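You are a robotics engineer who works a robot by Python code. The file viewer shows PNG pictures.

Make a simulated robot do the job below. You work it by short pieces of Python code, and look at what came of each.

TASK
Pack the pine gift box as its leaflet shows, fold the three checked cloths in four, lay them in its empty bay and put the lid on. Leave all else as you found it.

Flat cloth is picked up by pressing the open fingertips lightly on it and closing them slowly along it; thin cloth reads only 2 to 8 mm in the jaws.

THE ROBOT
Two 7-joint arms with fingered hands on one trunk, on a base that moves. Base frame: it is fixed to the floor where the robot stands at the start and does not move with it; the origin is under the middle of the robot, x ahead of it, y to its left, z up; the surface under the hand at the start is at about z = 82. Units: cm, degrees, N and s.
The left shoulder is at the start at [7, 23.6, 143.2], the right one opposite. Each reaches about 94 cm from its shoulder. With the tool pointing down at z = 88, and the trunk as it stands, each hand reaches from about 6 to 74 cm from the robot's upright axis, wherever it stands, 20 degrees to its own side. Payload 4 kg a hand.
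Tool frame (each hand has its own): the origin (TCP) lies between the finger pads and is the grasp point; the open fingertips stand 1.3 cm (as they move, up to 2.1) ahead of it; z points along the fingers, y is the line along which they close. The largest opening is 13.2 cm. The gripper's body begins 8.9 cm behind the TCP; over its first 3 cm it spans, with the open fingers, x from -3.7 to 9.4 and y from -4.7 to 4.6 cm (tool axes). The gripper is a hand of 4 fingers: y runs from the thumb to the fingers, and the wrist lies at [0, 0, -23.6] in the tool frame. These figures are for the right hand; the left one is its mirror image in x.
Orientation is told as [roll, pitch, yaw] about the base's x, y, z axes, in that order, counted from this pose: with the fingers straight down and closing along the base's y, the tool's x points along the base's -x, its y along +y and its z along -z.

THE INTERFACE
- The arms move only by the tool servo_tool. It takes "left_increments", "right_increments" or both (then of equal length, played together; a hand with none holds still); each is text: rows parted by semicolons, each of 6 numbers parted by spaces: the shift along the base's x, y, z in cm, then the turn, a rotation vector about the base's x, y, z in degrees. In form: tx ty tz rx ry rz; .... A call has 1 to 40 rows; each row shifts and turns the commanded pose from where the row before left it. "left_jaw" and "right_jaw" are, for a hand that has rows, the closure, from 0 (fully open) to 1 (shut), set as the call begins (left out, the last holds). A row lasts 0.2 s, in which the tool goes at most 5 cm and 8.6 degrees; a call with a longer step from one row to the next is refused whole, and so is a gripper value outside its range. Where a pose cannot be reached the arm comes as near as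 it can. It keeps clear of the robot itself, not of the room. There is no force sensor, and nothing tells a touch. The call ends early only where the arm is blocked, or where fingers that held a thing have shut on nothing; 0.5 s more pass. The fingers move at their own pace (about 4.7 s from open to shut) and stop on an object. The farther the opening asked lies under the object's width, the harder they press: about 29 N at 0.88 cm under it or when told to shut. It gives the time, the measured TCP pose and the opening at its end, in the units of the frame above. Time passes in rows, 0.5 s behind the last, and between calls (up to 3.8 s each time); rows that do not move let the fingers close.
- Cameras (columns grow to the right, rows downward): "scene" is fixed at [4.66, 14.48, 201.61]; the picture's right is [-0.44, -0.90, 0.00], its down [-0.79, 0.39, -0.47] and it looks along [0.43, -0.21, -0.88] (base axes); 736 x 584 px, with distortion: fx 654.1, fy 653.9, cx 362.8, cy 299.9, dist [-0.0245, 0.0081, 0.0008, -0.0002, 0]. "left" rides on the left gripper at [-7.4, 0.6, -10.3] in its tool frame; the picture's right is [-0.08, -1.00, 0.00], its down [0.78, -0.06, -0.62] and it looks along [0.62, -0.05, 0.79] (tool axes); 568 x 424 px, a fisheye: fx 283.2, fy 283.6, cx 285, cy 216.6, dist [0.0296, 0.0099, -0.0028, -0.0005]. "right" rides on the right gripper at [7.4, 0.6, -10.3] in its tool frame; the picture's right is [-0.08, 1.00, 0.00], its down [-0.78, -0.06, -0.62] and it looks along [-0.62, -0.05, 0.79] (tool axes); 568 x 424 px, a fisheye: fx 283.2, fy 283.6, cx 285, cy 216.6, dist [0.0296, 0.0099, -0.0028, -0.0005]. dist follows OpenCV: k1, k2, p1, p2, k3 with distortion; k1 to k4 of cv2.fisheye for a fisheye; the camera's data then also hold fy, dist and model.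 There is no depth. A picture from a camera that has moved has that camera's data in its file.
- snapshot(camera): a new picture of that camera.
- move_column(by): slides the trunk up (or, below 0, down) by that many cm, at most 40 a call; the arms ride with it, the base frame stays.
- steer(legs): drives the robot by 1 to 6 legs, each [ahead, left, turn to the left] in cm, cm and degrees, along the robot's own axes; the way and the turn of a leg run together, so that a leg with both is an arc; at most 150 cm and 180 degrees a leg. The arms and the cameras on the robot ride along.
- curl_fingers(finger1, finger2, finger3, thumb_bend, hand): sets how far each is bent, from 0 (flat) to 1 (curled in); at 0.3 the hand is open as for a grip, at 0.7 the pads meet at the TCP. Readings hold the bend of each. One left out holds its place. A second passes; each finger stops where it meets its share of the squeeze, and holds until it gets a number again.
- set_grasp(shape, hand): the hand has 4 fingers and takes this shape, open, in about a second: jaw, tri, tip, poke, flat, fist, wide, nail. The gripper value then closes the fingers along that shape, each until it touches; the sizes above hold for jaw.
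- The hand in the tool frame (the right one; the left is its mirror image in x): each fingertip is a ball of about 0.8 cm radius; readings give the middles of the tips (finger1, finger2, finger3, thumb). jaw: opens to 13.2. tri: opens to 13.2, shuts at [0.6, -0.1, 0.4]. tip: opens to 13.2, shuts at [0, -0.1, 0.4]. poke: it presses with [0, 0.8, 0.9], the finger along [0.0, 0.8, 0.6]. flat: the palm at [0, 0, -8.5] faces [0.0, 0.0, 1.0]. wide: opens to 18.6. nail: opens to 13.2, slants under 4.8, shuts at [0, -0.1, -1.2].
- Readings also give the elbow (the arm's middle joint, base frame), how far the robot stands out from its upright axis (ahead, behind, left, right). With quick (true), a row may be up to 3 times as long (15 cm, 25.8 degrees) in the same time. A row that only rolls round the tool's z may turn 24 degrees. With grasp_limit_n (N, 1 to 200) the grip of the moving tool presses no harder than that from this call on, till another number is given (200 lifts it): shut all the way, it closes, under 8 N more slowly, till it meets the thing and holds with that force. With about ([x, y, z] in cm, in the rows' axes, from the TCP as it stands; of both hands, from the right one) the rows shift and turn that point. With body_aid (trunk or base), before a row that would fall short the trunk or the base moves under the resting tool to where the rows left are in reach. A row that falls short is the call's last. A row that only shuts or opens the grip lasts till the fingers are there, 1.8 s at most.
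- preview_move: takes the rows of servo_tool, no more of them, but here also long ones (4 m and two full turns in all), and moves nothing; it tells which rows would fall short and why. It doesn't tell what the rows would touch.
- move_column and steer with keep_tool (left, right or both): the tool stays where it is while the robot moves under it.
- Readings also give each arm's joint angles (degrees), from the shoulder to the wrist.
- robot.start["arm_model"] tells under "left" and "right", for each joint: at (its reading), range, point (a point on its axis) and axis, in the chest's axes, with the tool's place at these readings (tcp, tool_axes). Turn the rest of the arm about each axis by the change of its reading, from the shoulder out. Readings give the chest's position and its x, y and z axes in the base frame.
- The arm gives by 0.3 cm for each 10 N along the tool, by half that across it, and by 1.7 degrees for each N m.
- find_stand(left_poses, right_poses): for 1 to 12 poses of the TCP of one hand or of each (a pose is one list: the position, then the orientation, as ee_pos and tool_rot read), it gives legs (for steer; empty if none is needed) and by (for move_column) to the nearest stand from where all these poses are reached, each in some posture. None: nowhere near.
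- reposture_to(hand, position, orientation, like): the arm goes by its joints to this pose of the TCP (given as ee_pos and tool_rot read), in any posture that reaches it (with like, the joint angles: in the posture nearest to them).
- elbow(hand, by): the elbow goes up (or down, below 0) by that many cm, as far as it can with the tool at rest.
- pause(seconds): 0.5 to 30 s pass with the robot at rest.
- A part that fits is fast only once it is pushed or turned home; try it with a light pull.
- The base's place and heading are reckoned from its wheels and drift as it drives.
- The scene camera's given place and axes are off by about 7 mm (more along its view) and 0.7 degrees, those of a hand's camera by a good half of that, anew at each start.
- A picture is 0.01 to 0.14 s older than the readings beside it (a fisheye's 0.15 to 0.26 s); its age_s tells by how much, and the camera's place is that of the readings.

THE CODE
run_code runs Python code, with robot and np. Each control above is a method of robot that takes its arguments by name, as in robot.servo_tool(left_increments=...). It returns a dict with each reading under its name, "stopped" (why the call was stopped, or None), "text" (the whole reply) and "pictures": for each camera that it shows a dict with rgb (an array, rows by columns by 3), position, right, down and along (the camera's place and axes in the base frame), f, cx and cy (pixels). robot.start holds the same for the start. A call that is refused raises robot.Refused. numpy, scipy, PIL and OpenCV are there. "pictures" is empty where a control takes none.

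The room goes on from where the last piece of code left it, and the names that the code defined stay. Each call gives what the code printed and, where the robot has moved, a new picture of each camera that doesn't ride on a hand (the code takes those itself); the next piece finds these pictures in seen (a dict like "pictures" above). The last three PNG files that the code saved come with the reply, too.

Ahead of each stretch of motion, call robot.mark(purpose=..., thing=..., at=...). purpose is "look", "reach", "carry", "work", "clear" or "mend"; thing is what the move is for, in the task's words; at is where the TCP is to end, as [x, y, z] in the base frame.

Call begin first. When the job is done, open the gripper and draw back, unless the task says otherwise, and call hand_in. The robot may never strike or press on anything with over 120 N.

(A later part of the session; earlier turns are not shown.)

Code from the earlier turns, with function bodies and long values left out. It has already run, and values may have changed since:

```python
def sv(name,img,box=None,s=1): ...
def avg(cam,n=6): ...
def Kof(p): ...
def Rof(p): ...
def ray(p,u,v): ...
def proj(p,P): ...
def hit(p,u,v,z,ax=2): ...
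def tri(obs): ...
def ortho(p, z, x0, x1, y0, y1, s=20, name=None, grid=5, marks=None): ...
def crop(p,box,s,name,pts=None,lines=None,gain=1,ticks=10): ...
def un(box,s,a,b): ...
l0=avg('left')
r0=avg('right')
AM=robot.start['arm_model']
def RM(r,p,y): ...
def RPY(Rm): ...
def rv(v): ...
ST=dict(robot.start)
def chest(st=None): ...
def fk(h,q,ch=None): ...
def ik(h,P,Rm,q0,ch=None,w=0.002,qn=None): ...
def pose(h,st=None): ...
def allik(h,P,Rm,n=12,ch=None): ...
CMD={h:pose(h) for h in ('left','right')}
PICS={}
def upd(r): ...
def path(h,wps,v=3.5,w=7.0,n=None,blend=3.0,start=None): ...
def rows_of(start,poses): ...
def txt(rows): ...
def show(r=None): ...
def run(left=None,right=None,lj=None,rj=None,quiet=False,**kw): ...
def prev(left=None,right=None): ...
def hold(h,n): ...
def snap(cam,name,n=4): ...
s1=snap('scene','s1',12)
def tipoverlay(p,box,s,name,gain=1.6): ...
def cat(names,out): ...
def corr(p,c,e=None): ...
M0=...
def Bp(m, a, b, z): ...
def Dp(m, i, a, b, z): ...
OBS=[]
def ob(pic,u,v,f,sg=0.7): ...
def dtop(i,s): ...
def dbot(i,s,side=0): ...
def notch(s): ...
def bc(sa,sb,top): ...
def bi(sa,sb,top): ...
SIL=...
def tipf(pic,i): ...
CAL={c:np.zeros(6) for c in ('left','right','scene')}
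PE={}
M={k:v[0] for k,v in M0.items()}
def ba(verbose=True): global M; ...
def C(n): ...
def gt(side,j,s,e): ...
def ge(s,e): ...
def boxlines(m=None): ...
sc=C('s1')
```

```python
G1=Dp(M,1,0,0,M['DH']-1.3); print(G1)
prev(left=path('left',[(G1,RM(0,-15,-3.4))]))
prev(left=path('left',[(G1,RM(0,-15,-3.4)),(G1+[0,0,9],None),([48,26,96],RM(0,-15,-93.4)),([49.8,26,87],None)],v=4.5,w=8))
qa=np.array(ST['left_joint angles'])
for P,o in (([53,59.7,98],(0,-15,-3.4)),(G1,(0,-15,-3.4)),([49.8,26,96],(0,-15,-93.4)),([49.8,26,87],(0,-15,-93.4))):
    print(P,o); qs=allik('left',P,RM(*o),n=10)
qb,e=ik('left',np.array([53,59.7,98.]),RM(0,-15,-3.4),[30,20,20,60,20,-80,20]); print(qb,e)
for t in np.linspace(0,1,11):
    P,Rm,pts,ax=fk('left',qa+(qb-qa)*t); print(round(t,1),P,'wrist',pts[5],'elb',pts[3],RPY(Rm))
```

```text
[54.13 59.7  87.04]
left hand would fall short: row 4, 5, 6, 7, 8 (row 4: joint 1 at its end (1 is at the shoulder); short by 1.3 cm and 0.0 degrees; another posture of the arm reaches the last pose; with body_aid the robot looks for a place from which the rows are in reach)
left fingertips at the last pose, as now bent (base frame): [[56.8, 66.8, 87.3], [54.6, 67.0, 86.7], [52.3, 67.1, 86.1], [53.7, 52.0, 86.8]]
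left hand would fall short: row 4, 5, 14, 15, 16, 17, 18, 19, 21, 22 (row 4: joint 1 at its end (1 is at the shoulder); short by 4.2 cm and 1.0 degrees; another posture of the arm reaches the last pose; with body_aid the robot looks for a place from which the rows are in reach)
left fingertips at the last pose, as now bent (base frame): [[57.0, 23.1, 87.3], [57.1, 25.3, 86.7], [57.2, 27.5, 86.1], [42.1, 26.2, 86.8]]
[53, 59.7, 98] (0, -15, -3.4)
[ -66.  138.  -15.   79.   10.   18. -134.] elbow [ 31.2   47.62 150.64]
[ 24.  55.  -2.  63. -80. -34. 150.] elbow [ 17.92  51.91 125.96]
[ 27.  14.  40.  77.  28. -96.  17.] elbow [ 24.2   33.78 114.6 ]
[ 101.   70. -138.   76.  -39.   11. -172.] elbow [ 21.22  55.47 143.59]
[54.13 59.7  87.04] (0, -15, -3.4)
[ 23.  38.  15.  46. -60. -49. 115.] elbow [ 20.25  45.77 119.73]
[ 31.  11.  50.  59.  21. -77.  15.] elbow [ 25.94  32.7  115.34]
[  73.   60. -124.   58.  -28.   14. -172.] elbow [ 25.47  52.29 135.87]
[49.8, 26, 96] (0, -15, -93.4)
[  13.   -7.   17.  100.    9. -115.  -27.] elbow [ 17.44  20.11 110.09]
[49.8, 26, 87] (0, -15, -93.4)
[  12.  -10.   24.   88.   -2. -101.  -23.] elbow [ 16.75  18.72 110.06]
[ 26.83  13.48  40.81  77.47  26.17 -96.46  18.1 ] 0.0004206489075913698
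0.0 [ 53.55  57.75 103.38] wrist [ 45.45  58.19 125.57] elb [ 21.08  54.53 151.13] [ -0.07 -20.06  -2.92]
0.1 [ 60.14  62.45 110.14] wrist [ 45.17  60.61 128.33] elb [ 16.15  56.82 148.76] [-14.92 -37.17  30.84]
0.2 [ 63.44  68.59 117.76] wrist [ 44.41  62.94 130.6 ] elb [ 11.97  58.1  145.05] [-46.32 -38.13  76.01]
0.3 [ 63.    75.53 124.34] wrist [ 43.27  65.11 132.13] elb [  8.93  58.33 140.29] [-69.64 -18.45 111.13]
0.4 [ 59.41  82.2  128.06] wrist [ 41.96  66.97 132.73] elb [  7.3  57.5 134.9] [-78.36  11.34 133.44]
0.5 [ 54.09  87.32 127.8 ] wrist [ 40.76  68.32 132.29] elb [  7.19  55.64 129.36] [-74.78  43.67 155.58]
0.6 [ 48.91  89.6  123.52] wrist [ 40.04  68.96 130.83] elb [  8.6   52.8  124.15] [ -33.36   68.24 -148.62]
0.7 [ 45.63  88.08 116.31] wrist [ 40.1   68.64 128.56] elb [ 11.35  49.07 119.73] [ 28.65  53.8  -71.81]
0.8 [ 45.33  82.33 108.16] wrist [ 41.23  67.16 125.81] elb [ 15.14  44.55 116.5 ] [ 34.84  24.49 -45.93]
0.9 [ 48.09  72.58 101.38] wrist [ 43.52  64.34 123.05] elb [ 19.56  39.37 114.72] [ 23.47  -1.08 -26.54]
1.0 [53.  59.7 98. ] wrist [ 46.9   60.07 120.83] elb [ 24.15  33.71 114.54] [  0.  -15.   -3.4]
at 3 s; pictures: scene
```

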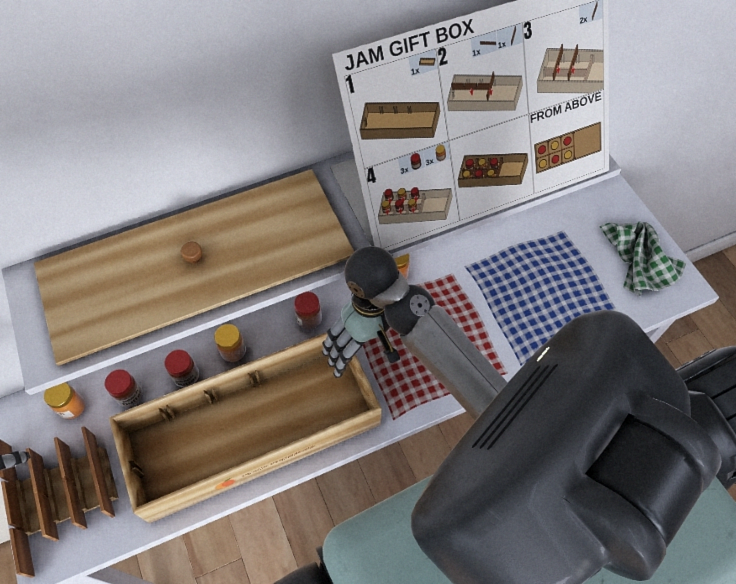

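```python
def selfm(h,P,Rm,q,j=2,steps=range(-60,61,10),ch=None):
    out=[]; rg=np.array(AM[h]['range'])
    for sg in (1,-1):
        qq=np.array(q,float)
        for k in range(0,14):
            J=np.zeros((6,7)); p,r,pts,ax=fk(h,qq,ch)
            for i in range(7): J[:3,i]=np.cross(ax[i],p-pts[i])/30; J[3:,i]=ax[i]
            n=np.linalg.svd(J)[2][-1]
            if k==0: n=n*sg*np.sign(n[j])
            elif n@n0<0: n=-n
            n0=n; q2,e=ik(h,np.array(P,float),Rm,qq+n*14,ch)
            if e>0.1 or np.abs(q2-qq).max()<1: break
            qq=q2; out.append(qq) if sg>0 else out.insert(0,qq)
    return out
Pt=np.array([53,59.7,100.]); Rt=RM(0,-15,-3.4)
qb,e=ik('left',Pt,Rt,qb)
for q in selfm('left',Pt,Rt,qb):
    tr=np.array([fk('left',qa+(q-qa)*t)[0] for t in np.linspace(0,1,21)])
    print(np.round(q),'elb',fk('left',q)[2][3],'dev',round(np.linalg.norm(tr-np.linspace(tr[0],tr[-1],21),axis=1).max(),1),'min',tr.min(0),'max',tr.max(0))
```

```text
[  33.   23.   24.   64.   84. -103.  -28.] elb [ 26.63  38.33 118.39] dev 49.5 min [ 36.51  57.75 100.  ] max [ 65.89  95.31 137.86]
[  32.   22.   25.   67.   78. -102.  -23.] elb [ 26.21  37.87 117.8 ] dev 48.1 min [ 37.75  57.75 100.  ] max [ 65.66  94.6  136.73]
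[  30.   20.   28.   70.   68. -102.  -14.] elb [ 25.56  37.09 116.91] dev 45.9 min [ 39.69  57.75 100.  ] max [ 65.23  93.38 134.87]
[  29.   19.   31.   74.   58. -101.   -6.] elb [ 25.    36.32 116.15] dev 43.8 min [ 41.45  57.75 100.  ] max [ 64.85  92.16 133.09]
[  28.   17.   33.   76.   48. -100.    3.] elb [ 24.56  35.58 115.53] dev 41.9 min [ 42.99  57.75 100.  ] max [ 64.49  90.98 131.43]
[  27.   16.   36.   78.   37. -100.   11.] elb [ 24.25  34.9  115.05] dev 40.1 min [ 44.33  57.75 100.  ] max [ 64.1   89.87 129.9 ]
[ 27.  14.  42.  81.  16. -99.  27.] elb [ 24.04  33.82 114.52] dev 37.2 min [ 46.35  57.75 100.  ] max [ 63.24  87.95 127.34]
[ 27.  13.  45.  81.   5. -99.  35.] elb [ 24.15  33.46 114.46] dev 36.0 min [ 47.04  57.75 100.  ] max [ 62.79  87.17 126.31]
[ 28.  12.  48.  81.  -6. -99.  43.] elb [ 24.38  33.27 114.53] dev 35.0 min [ 47.52  57.75 100.  ] max [ 62.34  86.53 125.44]
[ 29.  12.  51.  80. -17. -99.  51.] elb [ 24.72  33.24 114.73] dev 34.2 min [ 47.8   57.75 100.  ] max [ 61.87  86.02 124.7 ]
[  30.   12.   54.   79.  -28. -100.   60.] elb [ 25.14  33.41 115.05] dev 33.5 min [ 47.87  57.75 100.  ] max [ 61.38  85.63 124.08]
[  31.   13.   57.   78.  -39. -100.   68.] elb [ 25.62  33.75 115.49] dev 33.1 min [ 47.74  57.75 100.  ] max [ 60.89  85.36 123.56]
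[  32.   13.   59.   76.  -50. -100.   76.] elb [ 26.13  34.28 116.05] dev 32.9 min [ 47.42  57.75 100.  ] max [ 60.47  85.2  123.11]
[  34.   15.   61.   73.  -60. -101.   85.] elb [ 26.65  34.98 116.71] dev 32.7 min [ 46.9   57.75 100.  ] max [ 60.04  85.17 122.81]
[  36.   16.   63.   70.  -70. -102.   93.] elb [ 27.16  35.83 117.48] dev 32.8 min [ 46.11  57.75 100.  ] max [ 59.59  85.35 122.56]
[  37.   18.   64.   66.  -80. -103.  102.] elb [ 27.63  36.81 118.35] dev 32.9 min [ 45.04  57.75 100.  ] max [ 59.1   85.59 122.33]
[  38.   18.   65.   64.  -84. -103.  105.] elb [ 27.81  37.23 118.73] dev 33.0 min [ 44.56  57.75 100.  ] max [ 58.9   85.71 122.24]
at 3 s; pictures: none, as the robot has not moved
```

```python
Pt=np.array([52,59.8,101.]); qb,e=ik('left',Pt,Rt,[27,13,45,81,5,-99,35]); print(qb)
robot.mark(purpose='reach',thing='long divider',at=list(Pt))
try:
    r=upd(robot.reposture_to(hand='left',position=list(Pt),orientation=[0,-15,-3.4],like=[float(x) for x in qb])); print(r['text'])
    CMD['left']=(Pt,Rt); show()
    l2=snap('left','l2',6); crop(C('l2'),(0,0,568,424),2.5,'a.png',gain=1.2,ticks=20)
except robot.Refused as ex: print('refused',ex)
```

```text
[  26.41   12.65   45.94   83.69    4.99 -101.35   34.54]
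clock: 7.9
left_ee_pos: [52.0, 59.77, 101.01]
left_tool_rot: [0.0, -15.2, -3.3]
left_opening: 13.2
left_shape: jaw
left_bend: [0.3, 0.3, 0.3, 0.3]
left_fingertips: [[-2.33, 7.37, 0.45], [-0.03, 7.29, 0.45], [2.27, 7.46, 0.53], [-0.03, -7.59, 0.5]]
left_joint angles: [25.5, 13.0, 43.7, 84.7, 13.5, -101.9, 28.4]
left_elbow: [23.4, 33.5, 114.09]
right_ee_pos: [48.19, -7.39, 98.42]
right_tool_rot: [0.0, -0.3, 0.2]
right_opening: 13.2
right_shape: jaw
right_bend: [0.3, 0.3, 0.3, 0.3]
right_fingertips: [[2.31, 7.38, 0.54], [0.06, 7.41, 0.47], [-2.24, 7.43, 0.55], [0.04, -7.54, 0.4]]
right_joint angles: [9.8, -6.6, -17.6, 103.8, -7.9, -114.9, -64.6]
right_elbow: [15.8, -18.6, 109.8]
trunk travel left (down, up): [-91.1, 2.9]
robot x, y, heading: [0.31, 0.0, 0.1]
stands out: [58.0, 29.0, 68.0, 30.0]
chest position: [0.42, 0.21, 143.15]
chest axes: [[1.0, 0.0, -0.0029], [0.0, 1.0, -0.0014], [0.0029, 0.0014, 1.0]]
left [ 52.    59.77 101.01] [0.0, -15.2, -3.3] open 13.2 err [ 0.   -0.03  0.01] 0.2 q [25.5, 13.0, 43.7, 84.7, 13.5, -101.9, 28.4] elb [23.4, 33.5, 114.09]
right [48.19 -7.39 98.42] [0.0, -0.3, 0.2] open 13.2 err [-0.01 -0.03 -0.03] 0.1 q [9.8, -6.6, -17.6, 103.8, -7.9, -114.9, -64.6] elb [15.8, -18.6, 109.8]
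t 7.9 base [0.31, 0.0, 0.1] chest [0.42, 0.21, 143.15] stopped None
at 8 s; pictures: scene, a.png
```

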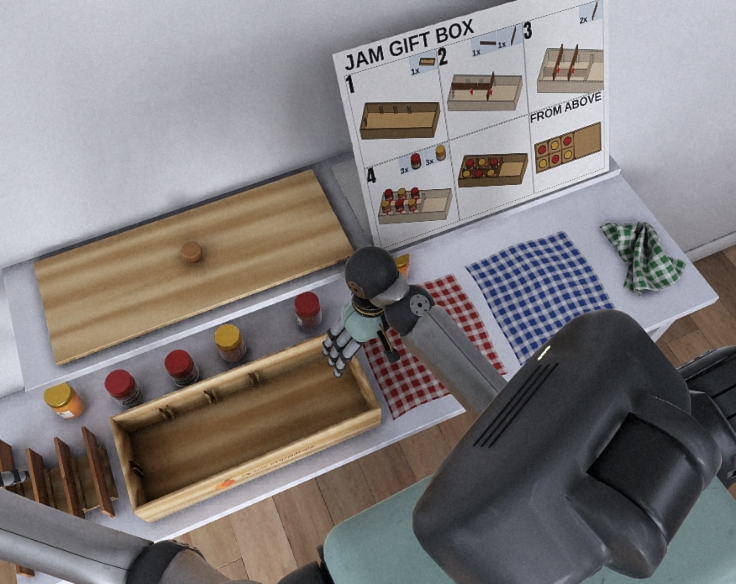

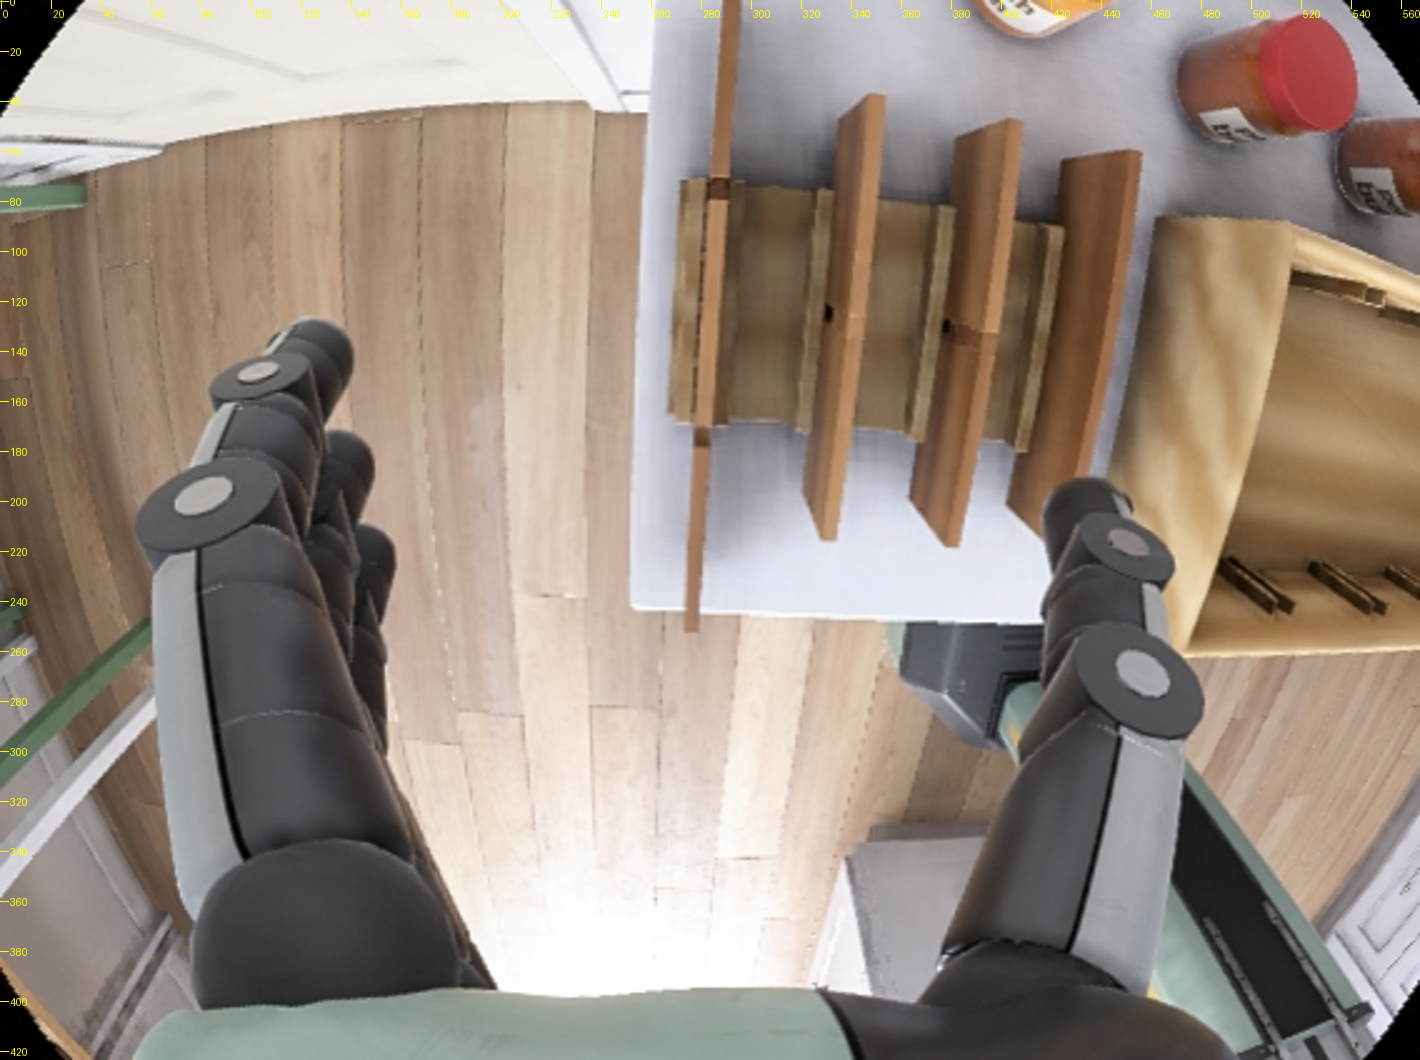

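```python
for u,v,f in [(287.5,74.7,notch(1)),(280.3,174.3,notch(-1)),(275.9,251.9,dtop(1,-1)),(350.3,37.5,dtop(2,1)),(331.1,215.5,dtop(2,-1)),(405.1,47.5,dtop(3,1)),(380.3,217.9,dtop(3,-1)),(453.5,59.9,dtop(4,1)),(251.9,242.3,'Ttl'),(461.9,86.7,bc(1,1,0))]: ob('l2',u,v,f)
ba()
off=-PE['l2'][:3]
G1=Dp(M,1,0,0,M['DH']-1.2)+off; Rg=RM(0,-10,M['ryaw']); print(G1)
robot.mark(purpose='reach',thing='long divider',at=list(G1))
r=run(left=path('left',[(G1+[0,0,4.2],Rg)],n=15,v=1),lj=0.78)
print(ST['left_fingertips'])
l3=snap('left','l3',6)
def divlines(i,m=None):
    m=m or M; Lh=(m['LL'] if i==1 else m['DL'])/2; t=m['dt']/2
    q=[Dp(m,i,a,b,m['DH']) for a,b in ((Lh,t),(Lh,-t),(-Lh,-t),(-Lh,t))]
    return [(q[k],q[(k+1)%4]) for k in range(4)]
crop(C('l3'),(0,0,568,424),2.5,'a.png',gain=1.2,ticks=20,lines=sum([divlines(i) for i in (1,2,3,4)],[]))
```

```text
zt=82.26(0.15) bx=49.29(0.10) by=16.99(0.09) byaw=-3.37(0.15) BL=44.94(0.13) BW=17.93(0.08) BH=8.74(0.13) wt=0.74(0.04) rx=53.30(0.10) ry=44.72(0.11) ryaw=-3.31(0.18) dz=0.61(0.13) DH=5.43(0.11) DL=16.12(0.06) LL=24.71(0.12) pitch=8.65(0.07) dt=0.58(0.11) y1=15.02(0.11) y2=10.04(0.11) y3=5.01(0.07) x1=-0.04(0.05) x2=-0.03(0.04) x3=0.00(0.04) t1=0.42(0.87) t2=0.63(0.99) t3=0.32(0.71) t4=0.16(0.72) g1=13.37(0.07) gp=8.56(0.05) gd=0.75(0.05) gh=6.22(0.11) gw=1.55(0.05) ft=0.65(0.17)
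{'left': array([-0.14, -0.02,  0.34, -0.71,  0.03, -0.23]), 'right': array([ 0.33,  0.05, -0.48, -0.17, -0.25,  0.19]), 'scene': array([-0.3 , -0.35, -0.07,  0.56, -0.11,  1.04])}
{'l0': array([ 0.06, -0.07,  0.  ,  0.02,  0.01,  0.21]), 'l1': array([-0.05,  0.05, -0.09, -0.09,  0.05,  0.18]), 'r0': array([ 0.03, -0.07, -0.06, -0.04, -0.05, -0.17]), 'l2': array([-0.1 ,  0.03,  0.11,  0.09,  0.11, -0.64])}
big ('s1', 17.9, 574.5) [-0.04 -1.58]
big ('s1', 0.8, 478.5) [1.13 0.18]
big ('s1', 112, 418.5) [1.47 0.49]
rms 0.6291506514987523 sil [ 0.02  0.22  0.43 -0.98 -0.12  0.65 -0.68 -0.09 -0.07 -0.08  0.15  0.57 -0.39  0.32  0.27  0.25]
[54.23 59.66 86.98]
left [54.28 59.66 91.2 ] [0.1, -10.3, -3.5] open 2.88 err [ 0.05 -0.    0.02] 0.4 q [27.8, 14.4, 41.1, 65.0, 13.3, -87.6, 30.2] elb [24.49, 34.17, 115.0]
right [48.19 -7.37 98.42] [0.0, -0.3, 0.2] open 13.2 err [-0.01 -0.01 -0.03] 0.1 q [9.8, -6.7, -17.5, 103.8, -7.9, -114.9, -64.6] elb [15.8, -18.6, 109.8]
t 11.2 base [0.31, 0.0, 0.1] chest [0.42, 0.23, 143.15] stopped None
[[-2.36, 2.17, 0.48], [-0.06, 2.17, 0.43], [2.35, 2.2, 0.45], [0.04, -2.42, 0.31]]
at 11 s; pictures: scene, a.png
```

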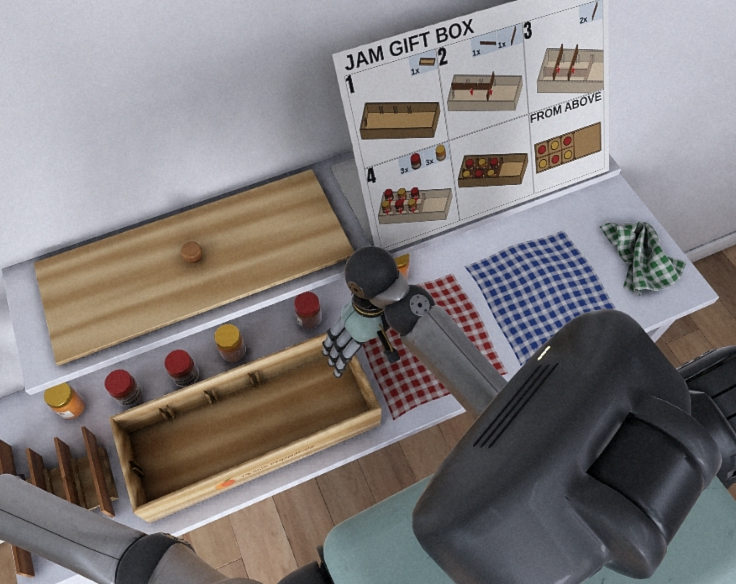

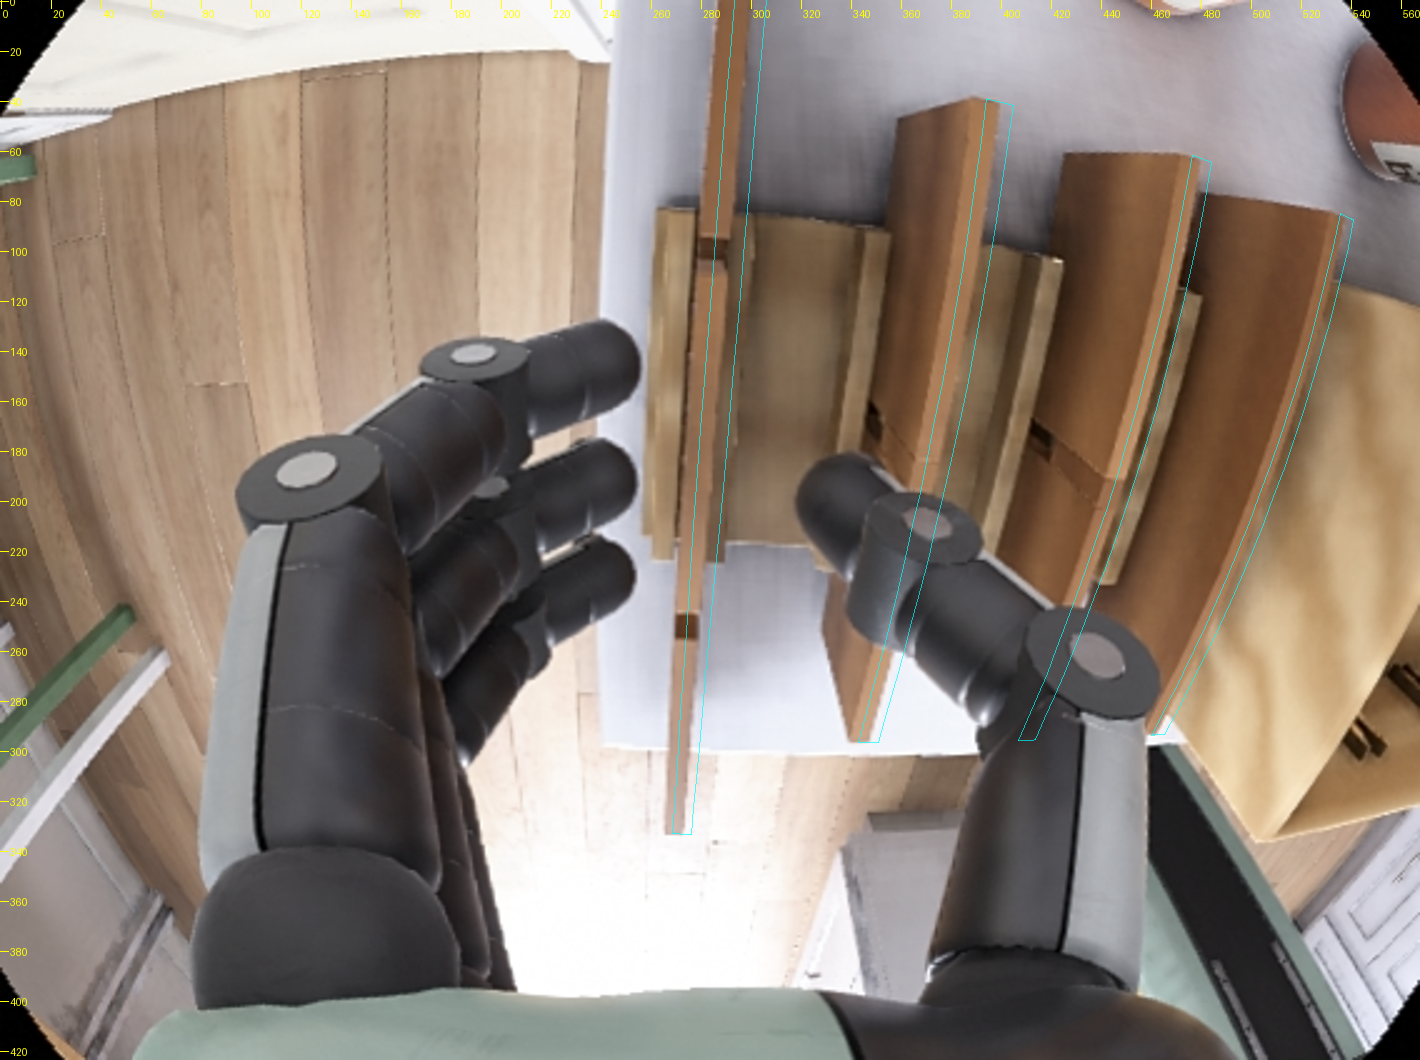

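```python
for u,v,f in [(284.7,99.1,notch(1)),(274.3,249.9,notch(-1)),(269.5,333.1,dtop(1,-1)),(393.9,39.1,dtop(2,1)),(342.7,296.3,dtop(2,-1)),(474,62,dtop(3,1)),(532.3,84.7,dtop(4,1)),(239.9,297.5,'Ttl')]: ob('l3',u,v,f)
SIL+=[('l3',0,255.8,146),('l3',0,241,127),('l3',1,254.5,192),('l3',1,240,174.3),('l3',2,254,229),('l3',2,241,213.3),('l3',3,318,199),('l3',3,337,180.3)]
ba()
def tcam(n):
    """camera of picture n in the tool frame"""
    p=corr(PICS[n],CAL[PICS[n]['cam']]); P,Rm=p['tool']; q=dict(p); q['position']=Rm.T@(p['position']-P)
    for k in ('right','down','along'): q[k]=Rm.T@p[k]
    return q
tc=tcam('l3')
print('thumb knuckles',hit(tc,371,208,-1.1,0),hit(tc,438.5,261.5,-1.25,0))
print('finger knuckles',hit(tc,189.5,141.5,-3.25,0),hit(tc,122.5,187.5,-3.4,0))
tc=tcam('l2')
print('open thumb',hit(tc,451,216.5,-1.1,0),hit(tc,456.5,268.5,-1.25,0),'finger',hit(tc,103,148,-3.25,0),hit(tc,81.5,197.5,-3.4,0))
def told(n,P,Rm=None):
    """true pose -> pose to command, for postures near picture n"""
    e=PE[n]; Re=rv(e[3:]); t=PICS[n]['tool'][0]
    return (np.array(P)-e[:3], None if Rm is None else Re.T@Rm)
print(told('l3',Dp(M,1,0,0,M['DH']-1.2))[0],RPY(told('l3',G1,RM(0,-10,M['ryaw']))[1]))
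```

```text
zt=82.22(0.14) bx=49.28(0.09) by=17.00(0.08) byaw=-3.37(0.14) BL=44.98(0.12) BW=17.95(0.08) BH=8.77(0.13) wt=0.74(0.04) rx=53.28(0.09) ry=44.77(0.10) ryaw=-3.27(0.16) dz=0.65(0.12) DH=5.44(0.11) DL=16.14(0.06) LL=24.74(0.12) pitch=8.72(0.06) dt=0.57(0.11) y1=15.04(0.11) y2=10.05(0.11) y3=5.02(0.07) x1=-0.02(0.04) x2=-0.02(0.04) x3=0.00(0.03) t1=0.48(0.86) t2=0.78(0.97) t3=0.26(0.69) t4=0.00(0.71) g1=13.39(0.07) gp=8.57(0.05) gd=0.76(0.05) gh=6.25(0.10) gw=1.56(0.06) ft=0.66(0.17)
{'left': array([-0.13,  0.05,  0.32, -0.62,  0.07, -0.16]), 'right': array([ 0.33,  0.05, -0.49, -0.17, -0.24,  0.19]), 'scene': array([-0.29, -0.32, -0.21,  0.57, -0.11,  1.04])}
{'l0': array([ 0.04, -0.01, -0.03,  0.06,  0.02,  0.24]), 'l1': array([-0.04,  0.12, -0.1 , -0.04,  0.08,  0.24]), 'r0': array([ 0.01, -0.08, -0.06, -0.04, -0.05, -0.16]), 'l2': array([-0.09,  0.09,  0.1 ,  0.17,  0.12, -0.57]), 'l3': array([ 0.02, -0.21,  0.05, -0.22, -0.09,  0.01])}
big ('s1', 17.9, 574.5) [-0.02 -1.63]
big ('s1', 0.8, 478.5) [ 1.06 -0.01]
big ('s1', 112, 418.5) [1.49 0.48]
rms 0.6472482345261463 sil [-0.56  0.23 -0.18 -0.94 -0.7   0.75 -1.58 -0.45 -0.05 -0.08  0.16  0.57 -0.4   0.31  0.27  0.21 -0.63 -0.44 -0.59  0.5   0.2   2.4  -0.55  1.04]
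thumb knuckles [-1.1  -3.27 -1.48] [-1.25 -4.98 -4.41]
finger knuckles [-3.25  3.59 -1.22] [-3.4   4.52 -4.46]
open thumb [-1.1  -7.02 -1.64] [-1.25 -5.6  -4.72] finger [-3.25  6.77 -1.81] [-3.4   5.51 -5.  ]
[54.1  59.95 87.05] [ 0.22 -9.9  -3.32]
at 11 s; pictures: none, as the robot has not moved
```

```python
G1=np.array([54.12,59.88,87.05]); Rg=RM(0.1,-10,-3.3)
robot.mark(purpose='reach',thing='long divider',at=list(G1))
r=run(left=path('left',[(G1,Rg)],v=1.6),quiet=True)
r=run(left=hold('left',5),lj=1.0,grasp_limit_n=25)
print(ST['left_fingertips'],ST['left_bend'])
l4=snap('left','l4',6)
crop(C('l4'),(0,0,568,424),2.5,'a.png',gain=1.2,ticks=20)
```

```text
left [54.06 59.89 87.07] [0.2, -9.7, -3.4] open 0.29 err [-0.06  0.01  0.02] 0.3 q [28.6, 14.9, 42.6, 57.2, 12.3, -80.8, 29.8] elb [24.8, 34.49, 115.3]
right [48.19 -7.35 98.42] [0.0, -0.3, 0.2] open 13.2 err [-0.01  0.01 -0.03] 0.1 q [9.8, -6.7, -17.5, 103.8, -7.9, -114.9, -64.6] elb [15.8, -18.6, 109.8]
t 15.1 base [0.31, 0.0, 0.1] chest [0.42, 0.28, 143.15] stopped None
[[-2.22, 0.82, 0.54], [-0.09, 0.76, 0.45], [2.26, 0.77, 0.51], [-0.03, -0.96, 0.39]] [0.7, 0.7, 0.7, 0.69]
at 15 s; pictures: scene, a.png
```

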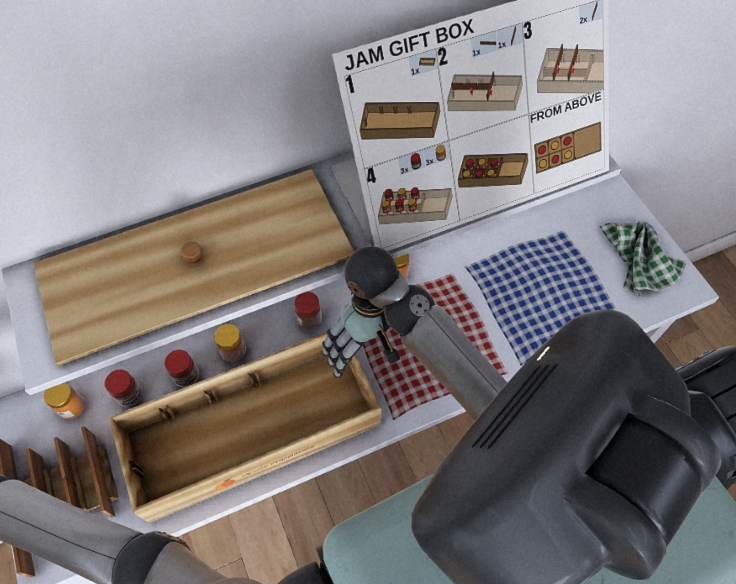

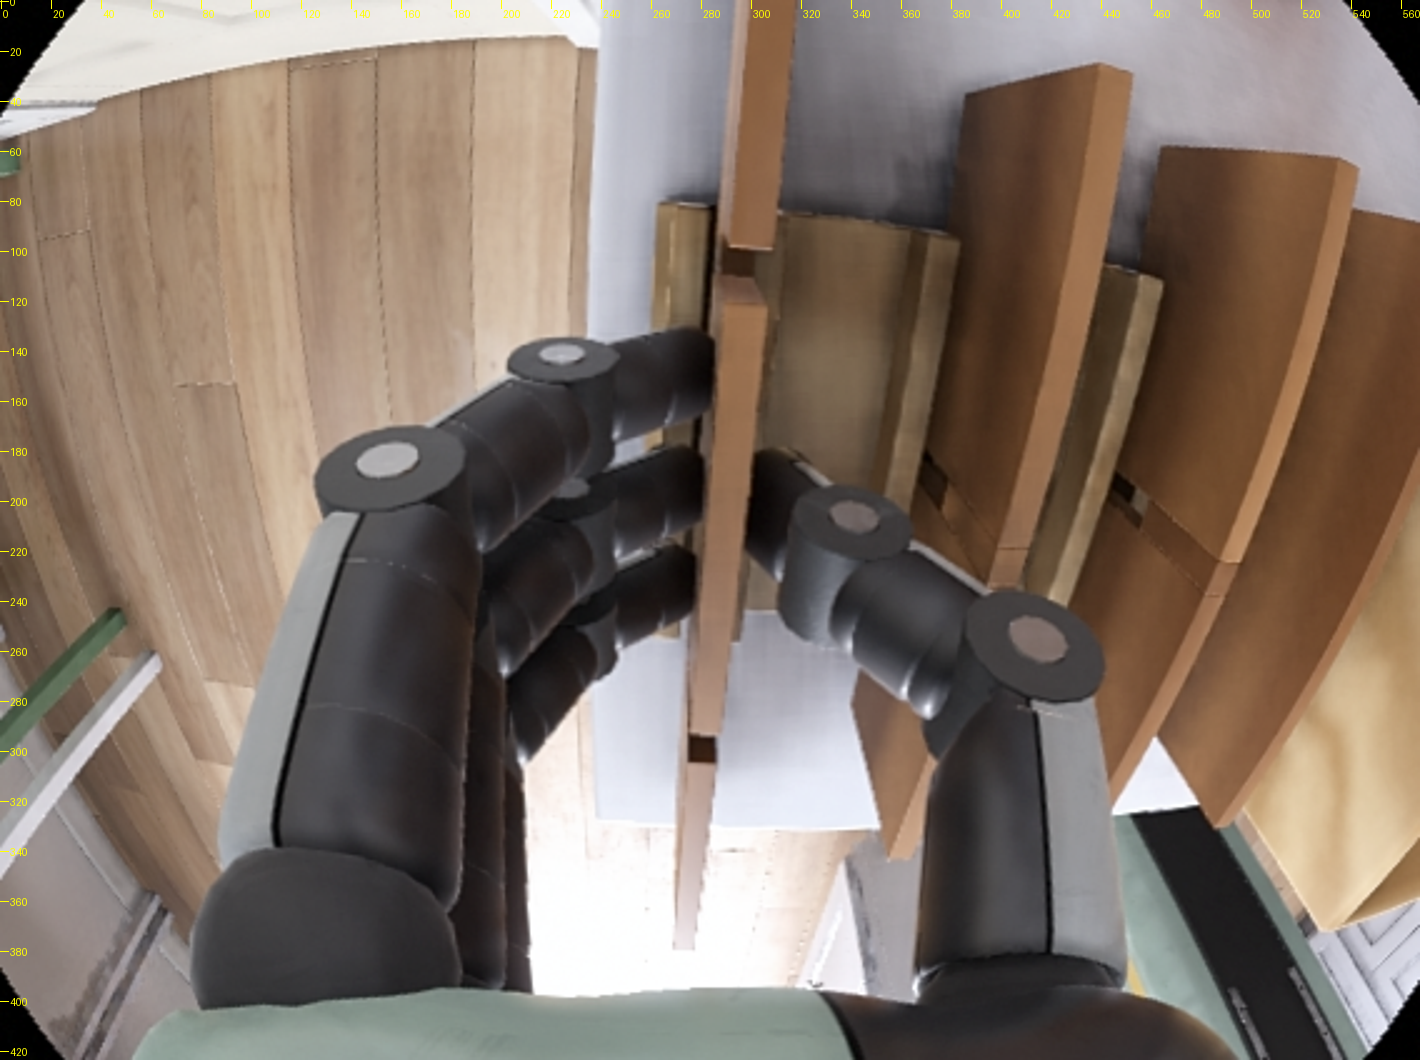

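```python
TH=-3.7 # shelf heading
def shelfdist(P):
    q=rv([0,0,-TH])@(np.array(P)-[55.2,42.4,0]); lo=np.array([0,-97.5,115.8]); hi=np.array([22,0,120.0])
    return np.linalg.norm(np.maximum(0,np.maximum(lo-q,q-hi)))
def clear(h,q,ch=None):
    P,Rm,pts,ax=fk(h,q,ch); s=-1 if h=='left' else 1
    sp={'j6':(pts[5],3.8),'j5':(pts[4],3.8),'elb':(pts[3],5),'fl':(pts[6],3.4),'cam':(P+Rm@[s*7.6,.6,-11],2.3)}
    for t in (.25,.5,.75): sp['fa%g'%t]=(pts[3]*t+pts[4]*(1-t),4.2)
    for x in (-1.5,1.5):
        for y in (-2.3,2.3): sp['hb%g%g'%(x,y)]=(P+Rm@[x,y,-12.5],2.8)
    d={k:shelfdist(c)-r for k,(c,r) in sp.items()}; k=min(d,key=d.get); return round(d[k],1),k
def simpath(h,poses,every=3,q=None,ch=None):
    q=np.array(ST[h+'_joint angles'],float) if q is None else q; worst=(99,)
    for i,(P,Rm) in enumerate(poses):
        q,e=ik(h,P,Rm,q,ch); c=clear(h,q,ch); worst=min(worst,c+(i,))
        if every and (i%every==0 or i==len(poses)-1): print(i,P,np.round(q),'e%.1f'%e,c,'elb',np.round(fk(h,q,ch)[2][3]))
    print('worst',worst); return q
by=M['byaw']
def tiltb(deg): return rv(rv([0,0,by])@[0,-deg,0]) # top toward the robot
bL=M['g1']-M['gp']/2
Hv=Bp(M,-0.3,bL,0); Hv[2]=96.3
Rp=RM(0,-10,by-90)
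pl=path('left',[(G1+[0,0,3],None,1.5),(G1+[-.5,0,9.5],None),([49,42,96.8],tiltb(2)@RM(0,-10,by-45)),(Hv,tiltb(4)@Rp)],v=3.5,w=7)
q=simpath('left',pl); prev(left=pl)
simpath('left',path('left',[(Hv+[.3,0,-4],tiltb(3)@Rp),(Hv+[.3,0,-9.3],Rp)],v=1.5,start=pl[-1]),every=1,q=q)
```

```text
0 [54.12 59.88 87.29] [ 29.  15.  43.  56.  12. -80.  30.] e0.0 (np.float64(11.7), 'j5') elb [ 25.  35. 115.]
3 [53.95 59.88 91.98] [ 28.  15.  41.  65.  14. -89.  30.] e0.0 (np.float64(11.0), 'j5') elb [ 25.  35. 115.]
6 [52.51 55.59 96.61] [  24.   11.   39.   81.   11. -100.   25.] e0.0 (np.float64(10.2), 'j5') elb [ 23.  32. 113.]
9 [50.39 47.37 96.72] [  18.    2.   38.   94.    4. -106.   14.] e0.0 (np.float64(4.9), 'cam') elb [ 20.  27. 111.]
12 [49.11 39.48 96.72] [  14.   -5.   35.  102.   -3. -109.    3.] e0.0 (np.float64(4.9), 'cam') elb [ 18.  22. 110.]
15 [49.32 32.16 96.49] [  12.  -10.   29.  105.   -9. -110.   -5.] e0.0 (np.float64(3.9), 'fl') elb [ 17.  19. 110.]
18 [49.5  26.51 96.31] [  11.  -13.   24.  105.  -14. -111.  -11.] e0.0 (np.float64(2.6), 'j6') elb [ 16.  17. 110.]
19 [49.51 26.11 96.3 ] [  11.  -13.   23.  105.  -15. -111.  -11.] e0.0 (np.float64(2.5), 'j6') elb [ 16.  17. 110.]
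worst (np.float64(2.5), 'j6', 19)
every row is in reach
left fingertips at the last pose, as now bent (base frame): [[50.2, 23.7, 96.2], [50.3, 26.0, 95.8], [50.5, 28.2, 95.4], [48.5, 26.1, 95.9]]
0 [49.53 26.11 96.09] [  11.  -13.   23.  105.  -15. -111.  -11.] e0.0 (np.float64(2.4), 'j6') elb [ 16.  17. 110.]
1 [49.58 26.11 95.46] [  10.  -13.   23.  104.  -15. -110.  -11.] e0.0 (np.float64(2.3), 'j6') elb [ 16.  17. 110.]
2 [49.66 26.11 94.4 ] [  10.  -12.   23.  102.  -15. -109.  -11.] e0.0 (np.float64(2.1), 'j6') elb [ 16.  17. 110.]
3 [49.74 26.11 93.03] [  10.  -12.   23.  100.  -15. -107.  -11.] e0.0 (np.float64(1.9), 'j6') elb [ 16.  18. 110.]
4 [49.79 26.11 91.65] [  10.  -11.   23.   98.  -15. -105.  -10.] e0.0 (np.float64(1.7), 'j6') elb [ 16.  18. 110.]
5 [49.81 26.11 90.27] [  10.  -10.   23.   95.  -15. -103.  -10.] e0.0 (np.float64(1.8), 'j6') elb [ 16.  19. 110.]
6 [49.81 26.11 88.91] [  10.  -10.   22.   93.  -15. -102.  -10.] e0.0 (np.float64(2.2), 'j6') elb [ 16.  19. 110.]
7 [49.81 26.11 87.85] [  10.   -9.   22.   91.  -14. -101.   -9.] e0.0 (np.float64(2.7), 'j6') elb [ 16.  19. 110.]
8 [49.81 26.11 87.21] [  10.   -9.   22.   90.  -14. -100.   -9.] e0.0 (np.float64(3.1), 'j6') elb [ 16.  19. 110.]
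9 [49.81 26.11 87.  ] [  10.   -9.   22.   89.  -14. -100.   -9.] e0.0 (np.float64(3.2), 'j6') elb [ 16.  20. 110.]
worst (np.float64(1.7), 'j6', 4)
at 15 s; pictures: scene
```

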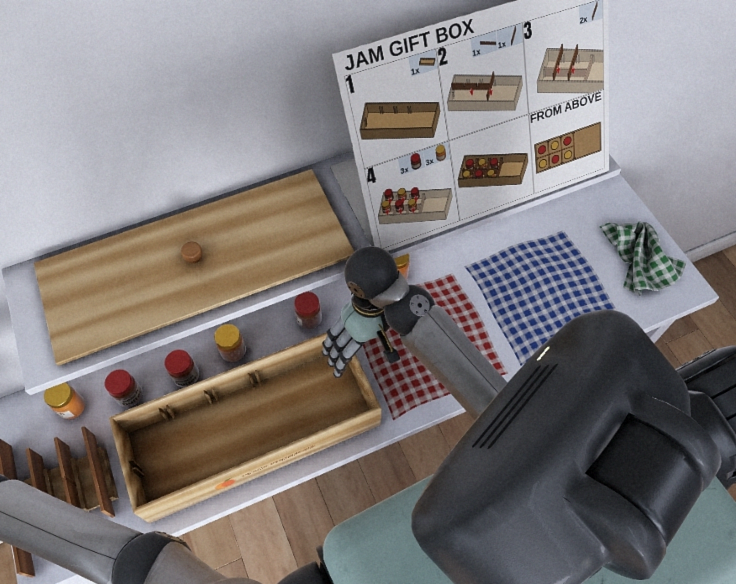

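```python
pl=path('left',[(G1+[0,0,3],None,1.5),(G1+[-.5,0,9.5],None),([49,42,96.8],tiltb(2)@RM(0,-10,by-45)),(Hv,tiltb(4.5)@Rp)],v=3.2,w=6.5)
robot.mark(purpose='carry',thing='long divider',at=[49.8,26.1,87.0])
r=run(left=pl)
l5=snap('left','l5',6)
crop(C('l5'),(0,0,568,424),2.5,'a.png',gain=1.2,ticks=20,lines=boxlines())
```

```text
left [49.47 26.13 96.3 ] [4.7, -10.1, -94.1] open 0.26 err [-0.04  0.02  0.  ] 0.2 q [8.4, -9.7, 18.0, 106.4, -1.8, -110.5, -18.8] elb [15.0, 18.62, 109.6]
right [48.18 -7.43 98.44] [0.0, -0.3, 0.2] open 13.2 err [-0.02 -0.07 -0.01] 0.1 q [9.9, -6.7, -17.6, 103.6, -7.9, -114.9, -64.5] elb [15.91, -18.6, 109.79]
t 20.4 base [0.31, 0.0, 0.1] chest [0.38, 0.07, 143.19] stopped None
at 20 s; pictures: scene, a.png
```

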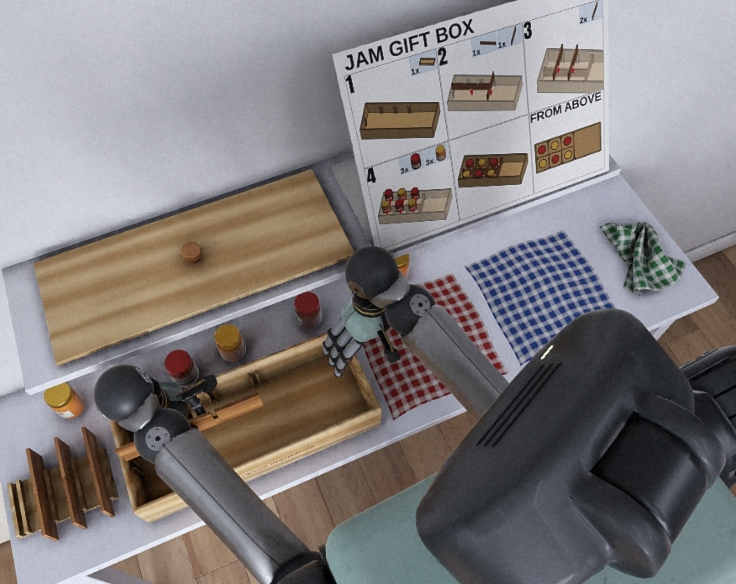

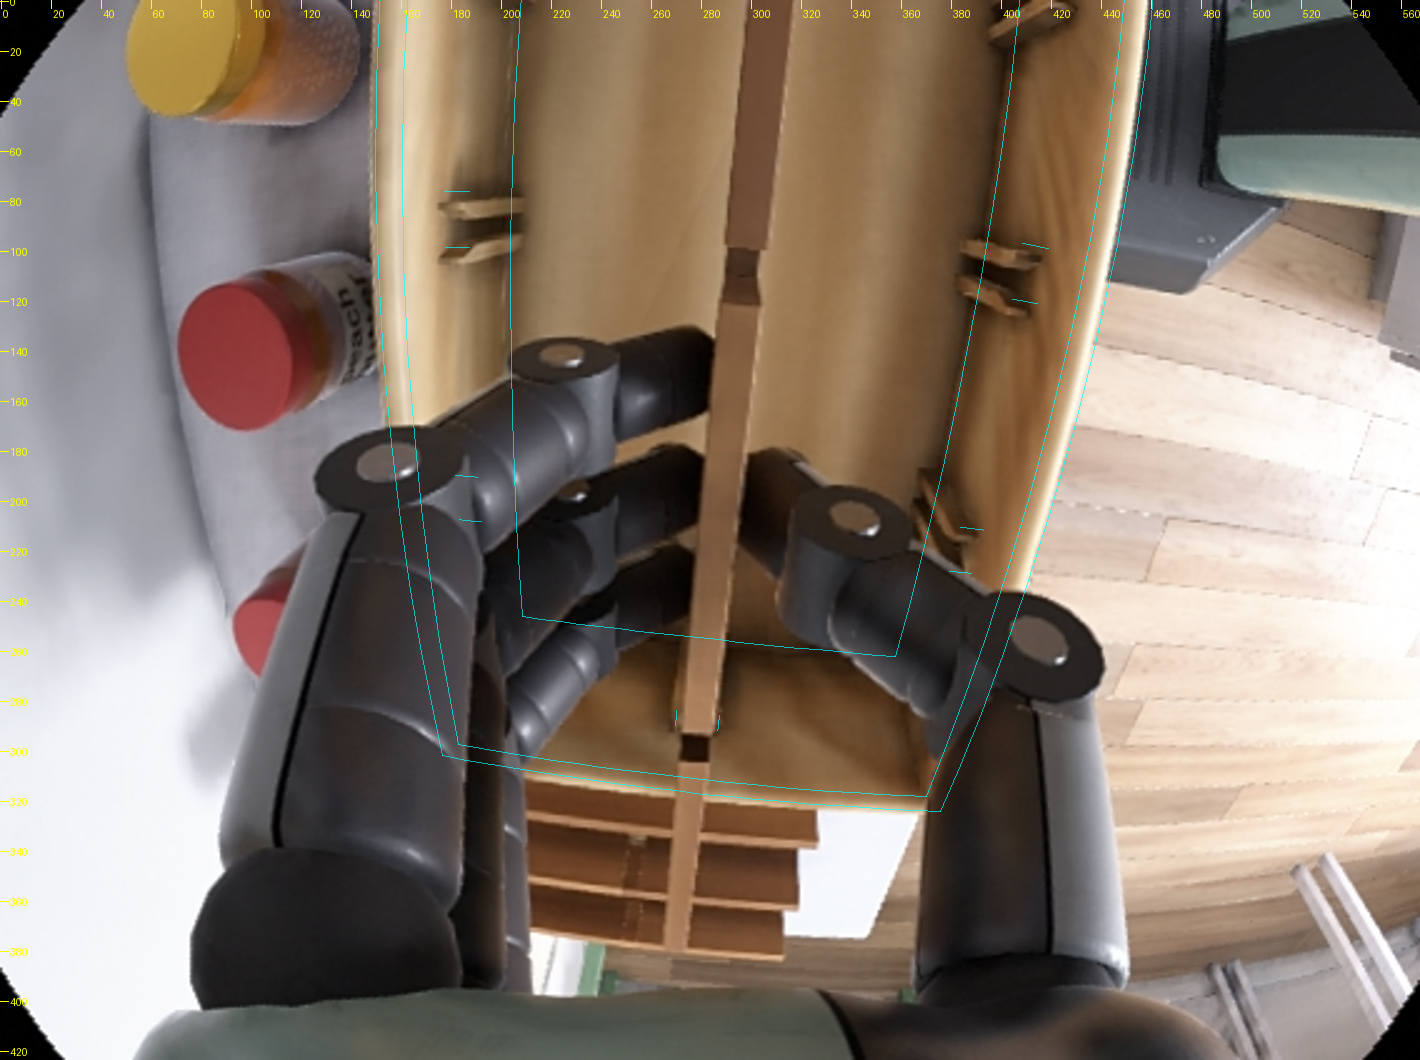

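```python
s2=snap('scene','s2',10)
crop(l5,(140,50,460,240),4.5,'a.png',gain=1.3)
crop(l5,(190,240,400,400),6.5,'b.png',gain=1.4)
crop(C('s2'),(100,360,290,490),7,'c.png',gain=1.3)
```

```text
at 20 s; pictures: a.png, b.png, c.png
```

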